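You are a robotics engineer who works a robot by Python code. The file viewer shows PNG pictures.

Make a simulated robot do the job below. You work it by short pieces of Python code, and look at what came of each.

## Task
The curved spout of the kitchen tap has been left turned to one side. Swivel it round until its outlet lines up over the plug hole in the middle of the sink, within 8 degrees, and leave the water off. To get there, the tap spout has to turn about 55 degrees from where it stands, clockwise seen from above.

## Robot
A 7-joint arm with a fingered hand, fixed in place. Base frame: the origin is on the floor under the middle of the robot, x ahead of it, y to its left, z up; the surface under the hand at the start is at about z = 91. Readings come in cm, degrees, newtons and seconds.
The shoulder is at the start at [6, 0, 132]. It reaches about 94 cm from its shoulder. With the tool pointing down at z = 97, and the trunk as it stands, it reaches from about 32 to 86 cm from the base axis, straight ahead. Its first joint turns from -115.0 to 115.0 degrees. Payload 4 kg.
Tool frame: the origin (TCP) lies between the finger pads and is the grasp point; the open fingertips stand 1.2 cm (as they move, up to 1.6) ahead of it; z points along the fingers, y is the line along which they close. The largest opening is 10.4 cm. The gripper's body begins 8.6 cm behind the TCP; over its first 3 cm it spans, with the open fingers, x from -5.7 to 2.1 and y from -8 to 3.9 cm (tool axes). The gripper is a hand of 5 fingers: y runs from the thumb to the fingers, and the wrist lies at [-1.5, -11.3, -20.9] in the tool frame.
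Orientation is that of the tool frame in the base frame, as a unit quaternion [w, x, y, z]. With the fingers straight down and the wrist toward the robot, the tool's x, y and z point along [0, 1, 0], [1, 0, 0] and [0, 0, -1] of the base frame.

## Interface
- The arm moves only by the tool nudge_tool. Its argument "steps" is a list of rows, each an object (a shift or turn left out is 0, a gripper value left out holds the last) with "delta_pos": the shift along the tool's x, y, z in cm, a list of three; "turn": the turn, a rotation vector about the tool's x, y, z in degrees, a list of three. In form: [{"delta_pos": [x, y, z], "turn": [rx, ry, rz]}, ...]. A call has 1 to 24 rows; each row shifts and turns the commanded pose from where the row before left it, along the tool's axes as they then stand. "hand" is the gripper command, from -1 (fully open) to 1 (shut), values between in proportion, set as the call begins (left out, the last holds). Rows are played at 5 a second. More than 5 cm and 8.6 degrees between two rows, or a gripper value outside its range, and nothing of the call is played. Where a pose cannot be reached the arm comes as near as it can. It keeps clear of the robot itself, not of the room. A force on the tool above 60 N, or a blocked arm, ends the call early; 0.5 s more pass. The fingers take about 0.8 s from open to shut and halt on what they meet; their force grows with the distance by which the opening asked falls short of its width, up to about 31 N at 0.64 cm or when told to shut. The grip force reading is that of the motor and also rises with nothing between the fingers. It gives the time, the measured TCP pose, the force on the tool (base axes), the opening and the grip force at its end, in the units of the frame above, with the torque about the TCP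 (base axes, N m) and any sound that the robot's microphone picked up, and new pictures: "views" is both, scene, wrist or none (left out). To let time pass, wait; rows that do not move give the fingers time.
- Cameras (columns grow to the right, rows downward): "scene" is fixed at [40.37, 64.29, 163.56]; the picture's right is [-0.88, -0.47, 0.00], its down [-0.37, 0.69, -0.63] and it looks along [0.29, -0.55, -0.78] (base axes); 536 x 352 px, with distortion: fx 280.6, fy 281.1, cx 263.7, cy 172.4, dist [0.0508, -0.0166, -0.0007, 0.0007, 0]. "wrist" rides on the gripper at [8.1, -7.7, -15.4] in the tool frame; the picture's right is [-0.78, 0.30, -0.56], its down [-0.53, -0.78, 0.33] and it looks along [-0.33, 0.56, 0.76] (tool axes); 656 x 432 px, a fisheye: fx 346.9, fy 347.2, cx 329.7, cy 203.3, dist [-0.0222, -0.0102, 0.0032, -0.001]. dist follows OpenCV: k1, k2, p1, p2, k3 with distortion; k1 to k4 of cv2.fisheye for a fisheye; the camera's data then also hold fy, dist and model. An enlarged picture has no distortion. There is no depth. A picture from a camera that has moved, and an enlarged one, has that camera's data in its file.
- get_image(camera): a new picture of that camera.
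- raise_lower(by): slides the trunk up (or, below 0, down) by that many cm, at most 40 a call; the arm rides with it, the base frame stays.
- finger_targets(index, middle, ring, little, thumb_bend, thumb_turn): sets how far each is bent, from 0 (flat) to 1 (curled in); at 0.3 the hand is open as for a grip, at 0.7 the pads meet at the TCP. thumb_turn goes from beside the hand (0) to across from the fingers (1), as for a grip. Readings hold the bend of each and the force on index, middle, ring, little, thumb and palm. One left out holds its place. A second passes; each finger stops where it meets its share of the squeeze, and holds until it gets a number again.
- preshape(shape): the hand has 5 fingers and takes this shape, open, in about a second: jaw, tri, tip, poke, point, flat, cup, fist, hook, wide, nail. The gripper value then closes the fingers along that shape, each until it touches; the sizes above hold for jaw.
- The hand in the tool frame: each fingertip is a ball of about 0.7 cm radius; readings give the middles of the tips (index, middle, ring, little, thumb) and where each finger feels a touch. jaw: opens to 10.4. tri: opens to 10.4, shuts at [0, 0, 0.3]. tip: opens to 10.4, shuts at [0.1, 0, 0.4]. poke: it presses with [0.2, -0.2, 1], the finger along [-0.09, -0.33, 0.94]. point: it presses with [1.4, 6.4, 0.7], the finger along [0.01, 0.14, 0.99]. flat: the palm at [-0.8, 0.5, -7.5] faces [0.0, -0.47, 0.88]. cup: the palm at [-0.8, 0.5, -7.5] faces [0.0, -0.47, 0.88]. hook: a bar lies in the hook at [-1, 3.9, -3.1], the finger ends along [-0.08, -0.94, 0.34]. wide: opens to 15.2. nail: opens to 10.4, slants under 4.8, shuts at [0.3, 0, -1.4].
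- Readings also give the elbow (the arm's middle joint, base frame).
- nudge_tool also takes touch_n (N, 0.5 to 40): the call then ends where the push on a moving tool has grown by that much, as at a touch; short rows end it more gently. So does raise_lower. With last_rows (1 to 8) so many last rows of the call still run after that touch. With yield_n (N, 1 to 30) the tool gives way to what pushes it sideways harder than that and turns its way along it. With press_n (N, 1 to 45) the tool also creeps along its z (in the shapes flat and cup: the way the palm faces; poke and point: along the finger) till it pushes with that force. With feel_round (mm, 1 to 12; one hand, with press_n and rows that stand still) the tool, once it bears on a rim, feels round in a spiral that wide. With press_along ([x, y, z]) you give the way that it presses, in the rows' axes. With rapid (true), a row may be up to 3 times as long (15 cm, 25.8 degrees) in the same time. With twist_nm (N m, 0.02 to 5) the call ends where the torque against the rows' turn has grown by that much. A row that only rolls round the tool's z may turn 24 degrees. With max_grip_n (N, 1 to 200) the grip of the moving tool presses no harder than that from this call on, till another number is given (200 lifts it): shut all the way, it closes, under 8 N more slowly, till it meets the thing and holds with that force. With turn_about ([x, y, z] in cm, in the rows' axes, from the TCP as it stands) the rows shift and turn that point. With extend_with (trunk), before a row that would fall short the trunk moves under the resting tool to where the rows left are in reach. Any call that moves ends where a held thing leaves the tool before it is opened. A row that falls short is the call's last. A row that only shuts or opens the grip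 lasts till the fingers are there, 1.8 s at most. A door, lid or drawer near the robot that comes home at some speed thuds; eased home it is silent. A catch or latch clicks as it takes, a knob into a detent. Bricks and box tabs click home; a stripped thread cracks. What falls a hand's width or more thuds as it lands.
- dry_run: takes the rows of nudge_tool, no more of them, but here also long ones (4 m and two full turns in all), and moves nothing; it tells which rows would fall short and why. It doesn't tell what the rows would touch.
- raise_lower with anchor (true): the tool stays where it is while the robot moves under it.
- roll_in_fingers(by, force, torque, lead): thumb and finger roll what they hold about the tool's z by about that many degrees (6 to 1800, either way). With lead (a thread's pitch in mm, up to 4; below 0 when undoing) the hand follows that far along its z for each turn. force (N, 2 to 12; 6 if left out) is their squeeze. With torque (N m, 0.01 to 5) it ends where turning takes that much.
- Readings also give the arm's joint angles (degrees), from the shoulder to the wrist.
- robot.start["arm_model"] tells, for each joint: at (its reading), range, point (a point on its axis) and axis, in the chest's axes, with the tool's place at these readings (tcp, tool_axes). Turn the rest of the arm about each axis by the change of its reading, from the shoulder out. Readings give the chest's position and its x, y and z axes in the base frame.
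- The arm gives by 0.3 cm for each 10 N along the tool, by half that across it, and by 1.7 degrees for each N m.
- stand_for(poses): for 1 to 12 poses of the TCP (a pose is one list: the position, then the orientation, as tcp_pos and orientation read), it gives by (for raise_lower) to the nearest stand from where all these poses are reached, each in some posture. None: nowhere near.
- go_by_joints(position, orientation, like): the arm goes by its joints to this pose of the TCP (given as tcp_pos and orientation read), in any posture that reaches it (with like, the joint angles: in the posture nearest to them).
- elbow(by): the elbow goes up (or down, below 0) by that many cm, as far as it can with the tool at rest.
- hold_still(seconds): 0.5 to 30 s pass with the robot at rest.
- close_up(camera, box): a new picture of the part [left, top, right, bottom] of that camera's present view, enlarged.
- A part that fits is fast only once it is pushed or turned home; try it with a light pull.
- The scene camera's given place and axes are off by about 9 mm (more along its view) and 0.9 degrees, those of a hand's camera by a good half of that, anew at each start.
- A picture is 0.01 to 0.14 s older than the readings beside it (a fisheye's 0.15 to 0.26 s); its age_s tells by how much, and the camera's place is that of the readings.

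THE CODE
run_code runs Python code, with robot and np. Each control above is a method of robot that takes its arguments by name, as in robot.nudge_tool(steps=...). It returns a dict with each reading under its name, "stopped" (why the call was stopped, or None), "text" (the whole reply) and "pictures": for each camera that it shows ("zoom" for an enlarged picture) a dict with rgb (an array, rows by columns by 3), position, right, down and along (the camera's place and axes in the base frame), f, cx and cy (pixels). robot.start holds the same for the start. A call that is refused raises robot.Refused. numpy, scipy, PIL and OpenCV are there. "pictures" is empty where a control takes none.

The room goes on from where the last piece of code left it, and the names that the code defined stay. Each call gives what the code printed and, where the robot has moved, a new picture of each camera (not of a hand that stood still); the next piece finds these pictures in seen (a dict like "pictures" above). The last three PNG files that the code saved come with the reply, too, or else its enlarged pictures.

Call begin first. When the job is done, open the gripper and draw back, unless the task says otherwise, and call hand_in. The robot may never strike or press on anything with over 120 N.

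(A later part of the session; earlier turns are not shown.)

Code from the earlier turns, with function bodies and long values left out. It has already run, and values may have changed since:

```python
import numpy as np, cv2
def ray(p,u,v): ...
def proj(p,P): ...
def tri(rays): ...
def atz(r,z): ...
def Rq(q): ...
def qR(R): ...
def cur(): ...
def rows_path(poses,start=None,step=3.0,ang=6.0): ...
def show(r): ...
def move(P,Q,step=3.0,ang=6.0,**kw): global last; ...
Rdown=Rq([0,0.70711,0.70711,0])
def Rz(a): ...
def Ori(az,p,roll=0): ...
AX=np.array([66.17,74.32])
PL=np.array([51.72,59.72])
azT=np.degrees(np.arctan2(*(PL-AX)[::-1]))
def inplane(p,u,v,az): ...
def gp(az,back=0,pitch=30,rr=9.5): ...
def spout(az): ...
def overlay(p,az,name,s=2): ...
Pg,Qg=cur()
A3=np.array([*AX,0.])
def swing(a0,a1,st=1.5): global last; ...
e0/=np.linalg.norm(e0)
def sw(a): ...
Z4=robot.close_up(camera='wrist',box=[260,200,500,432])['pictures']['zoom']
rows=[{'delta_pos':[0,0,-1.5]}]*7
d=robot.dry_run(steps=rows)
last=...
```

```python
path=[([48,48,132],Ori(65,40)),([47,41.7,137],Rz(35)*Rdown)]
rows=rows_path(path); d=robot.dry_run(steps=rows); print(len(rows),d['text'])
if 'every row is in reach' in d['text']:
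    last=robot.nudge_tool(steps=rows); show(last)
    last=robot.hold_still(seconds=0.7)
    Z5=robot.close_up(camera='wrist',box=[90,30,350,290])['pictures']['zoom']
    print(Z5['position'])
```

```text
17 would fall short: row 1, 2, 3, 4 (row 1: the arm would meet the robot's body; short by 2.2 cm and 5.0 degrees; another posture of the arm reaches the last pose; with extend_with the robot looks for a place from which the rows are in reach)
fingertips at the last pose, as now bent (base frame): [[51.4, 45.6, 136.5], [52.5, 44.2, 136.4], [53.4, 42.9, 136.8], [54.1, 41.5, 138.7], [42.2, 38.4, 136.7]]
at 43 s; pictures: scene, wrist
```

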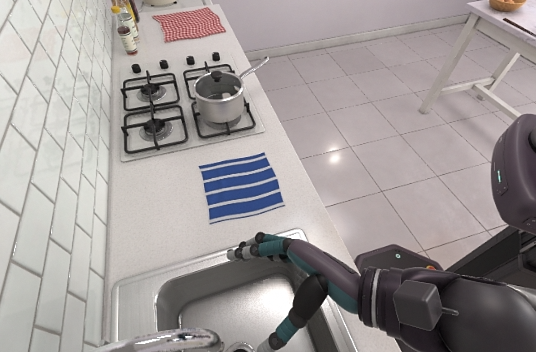

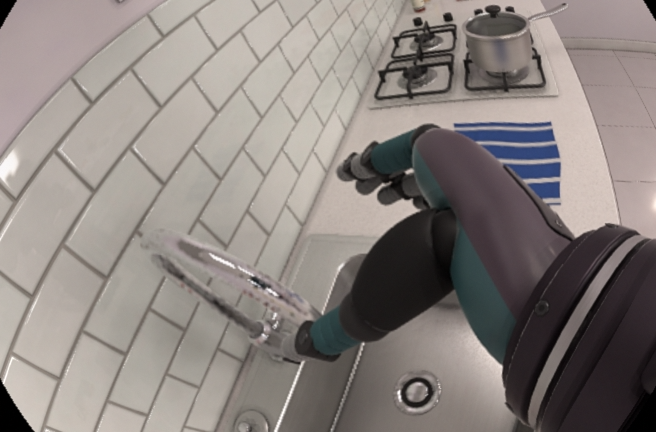

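```python
F=([47,41.7,137],Rz(35)*Rdown)
cands={'a':[([48,54,134],Ori(55,42)),([50,50,137],Ori(85,60)),F],
'b':[([48,54,130],Ori(70,35)),([52,48,136],Ori(95,55)),F],
'c':[([48,54.5,137],Ori(47,30)),([52,52,138],Ori(85,55)),F]}
for k,p in cands.items():
    rows=rows_path(p,step=4,ang=8); print(k,len(rows),robot.dry_run(steps=rows)['text'].split('\n')[0])
```

```text
a 15 every row is in reach
b 13 every row is in reach
c 16 every row is in reach
at 46 s; pictures: scene, wrist
```

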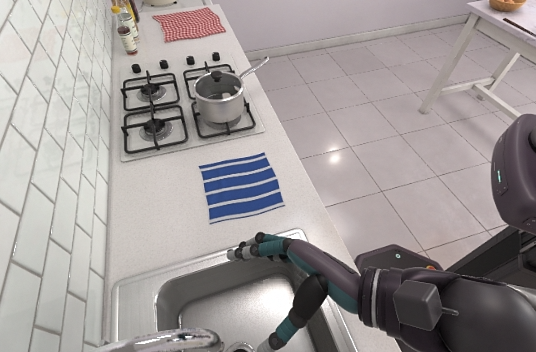

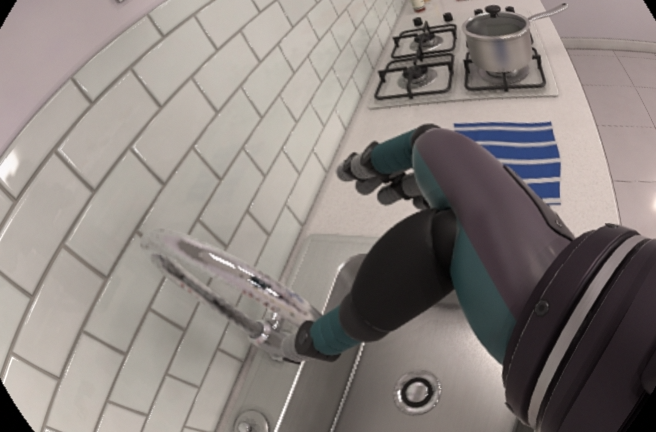

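```python
rows=rows_path(cands['a'],step=3,ang=6)
d=robot.dry_run(steps=rows); print(len(rows),d['text'])
if 'every row is in reach' in d['text']:
    last=robot.nudge_tool(steps=rows); show(last)
    last=robot.hold_still(seconds=0.7)
    Z5=robot.close_up(camera='wrist',box=[70,10,330,270])['pictures']['zoom']
    print(Z5['position'])
```

```text
18 every row is in reach
fingertips at the last pose, as now bent (base frame): [[51.4, 45.6, 136.5], [52.5, 44.2, 136.4], [53.4, 42.9, 136.8], [54.1, 41.5, 138.7], [42.2, 38.4, 136.7]]
{'stopped': None, 't': 51.8, 'tcp_pos': [46.93, 41.81, 136.98], 'orientation': [-0.001, 0.46, 0.888, 0.0], 'ft_force': [-1.0, -0.3, -0.6], 'torque': [0.0, -0.01, 0.01], 'grip_width': 9.63, 'finger forces': [0.0, 0.1, 0.0, 0.0, 0.0, 0.1], 'joint angles': [-91.9, 62.0, -102.8, 80.2, 82.1, 73.7, -30.5], 'elbow': [5.32, 31.0, 148.14]}
[ 36.09  43.92 152.38]
at 53 s; pictures: scene, wrist, 054_zoom.png
```

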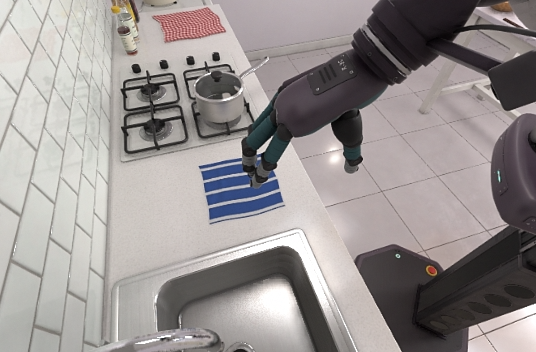

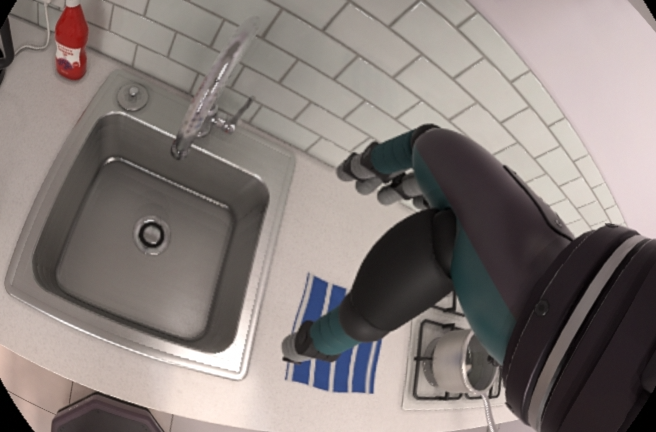

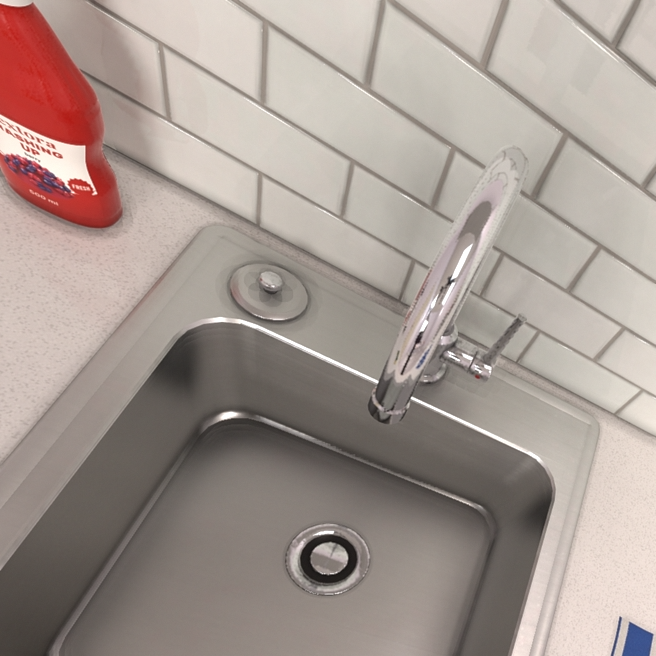

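```python
Z6=robot.close_up(camera='wrist',box=[150,80,260,190])['pictures']['zoom']
o=atz(ray(Z5,386,411),110.5); p=atz(ray(Z5,328,560),72.7); b=atz(ray(Z5,427,365),90.8)
print(o,p,b)
f=lambda a,c: np.degrees(np.arctan2(a[1]-c[1],a[0]-c[0]))
print('spout',f(o,b),'plug',f(p,b),'| with AX',f(o,AX),f(p,AX))
print('lever tip predicted',proj(Z5,[[70.89,69.63,106.21]]),'seen ~ (521,318)')
```

```text
[ 52.05  61.24 110.5 ] [51.49 59.57 72.7 ] [66.41 73.82 90.8 ]
spout -138.78019539829825 plug -136.31578414966805 | with AX -137.18965435095856 -134.86372079501945
lever tip predicted [[524.10872995 316.38090485]] seen ~ (521,318)
at 55 s; pictures: 056_zoom.png
```

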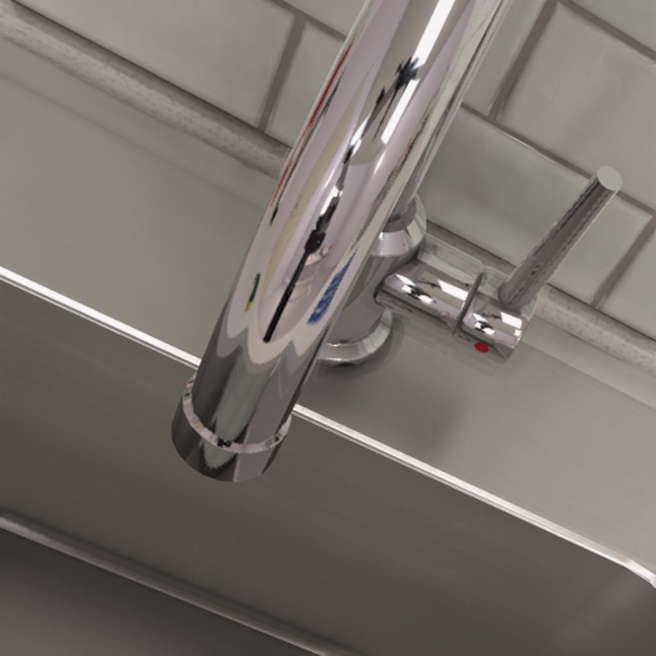

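Request:
hand_in()

```text
Handed in.
```

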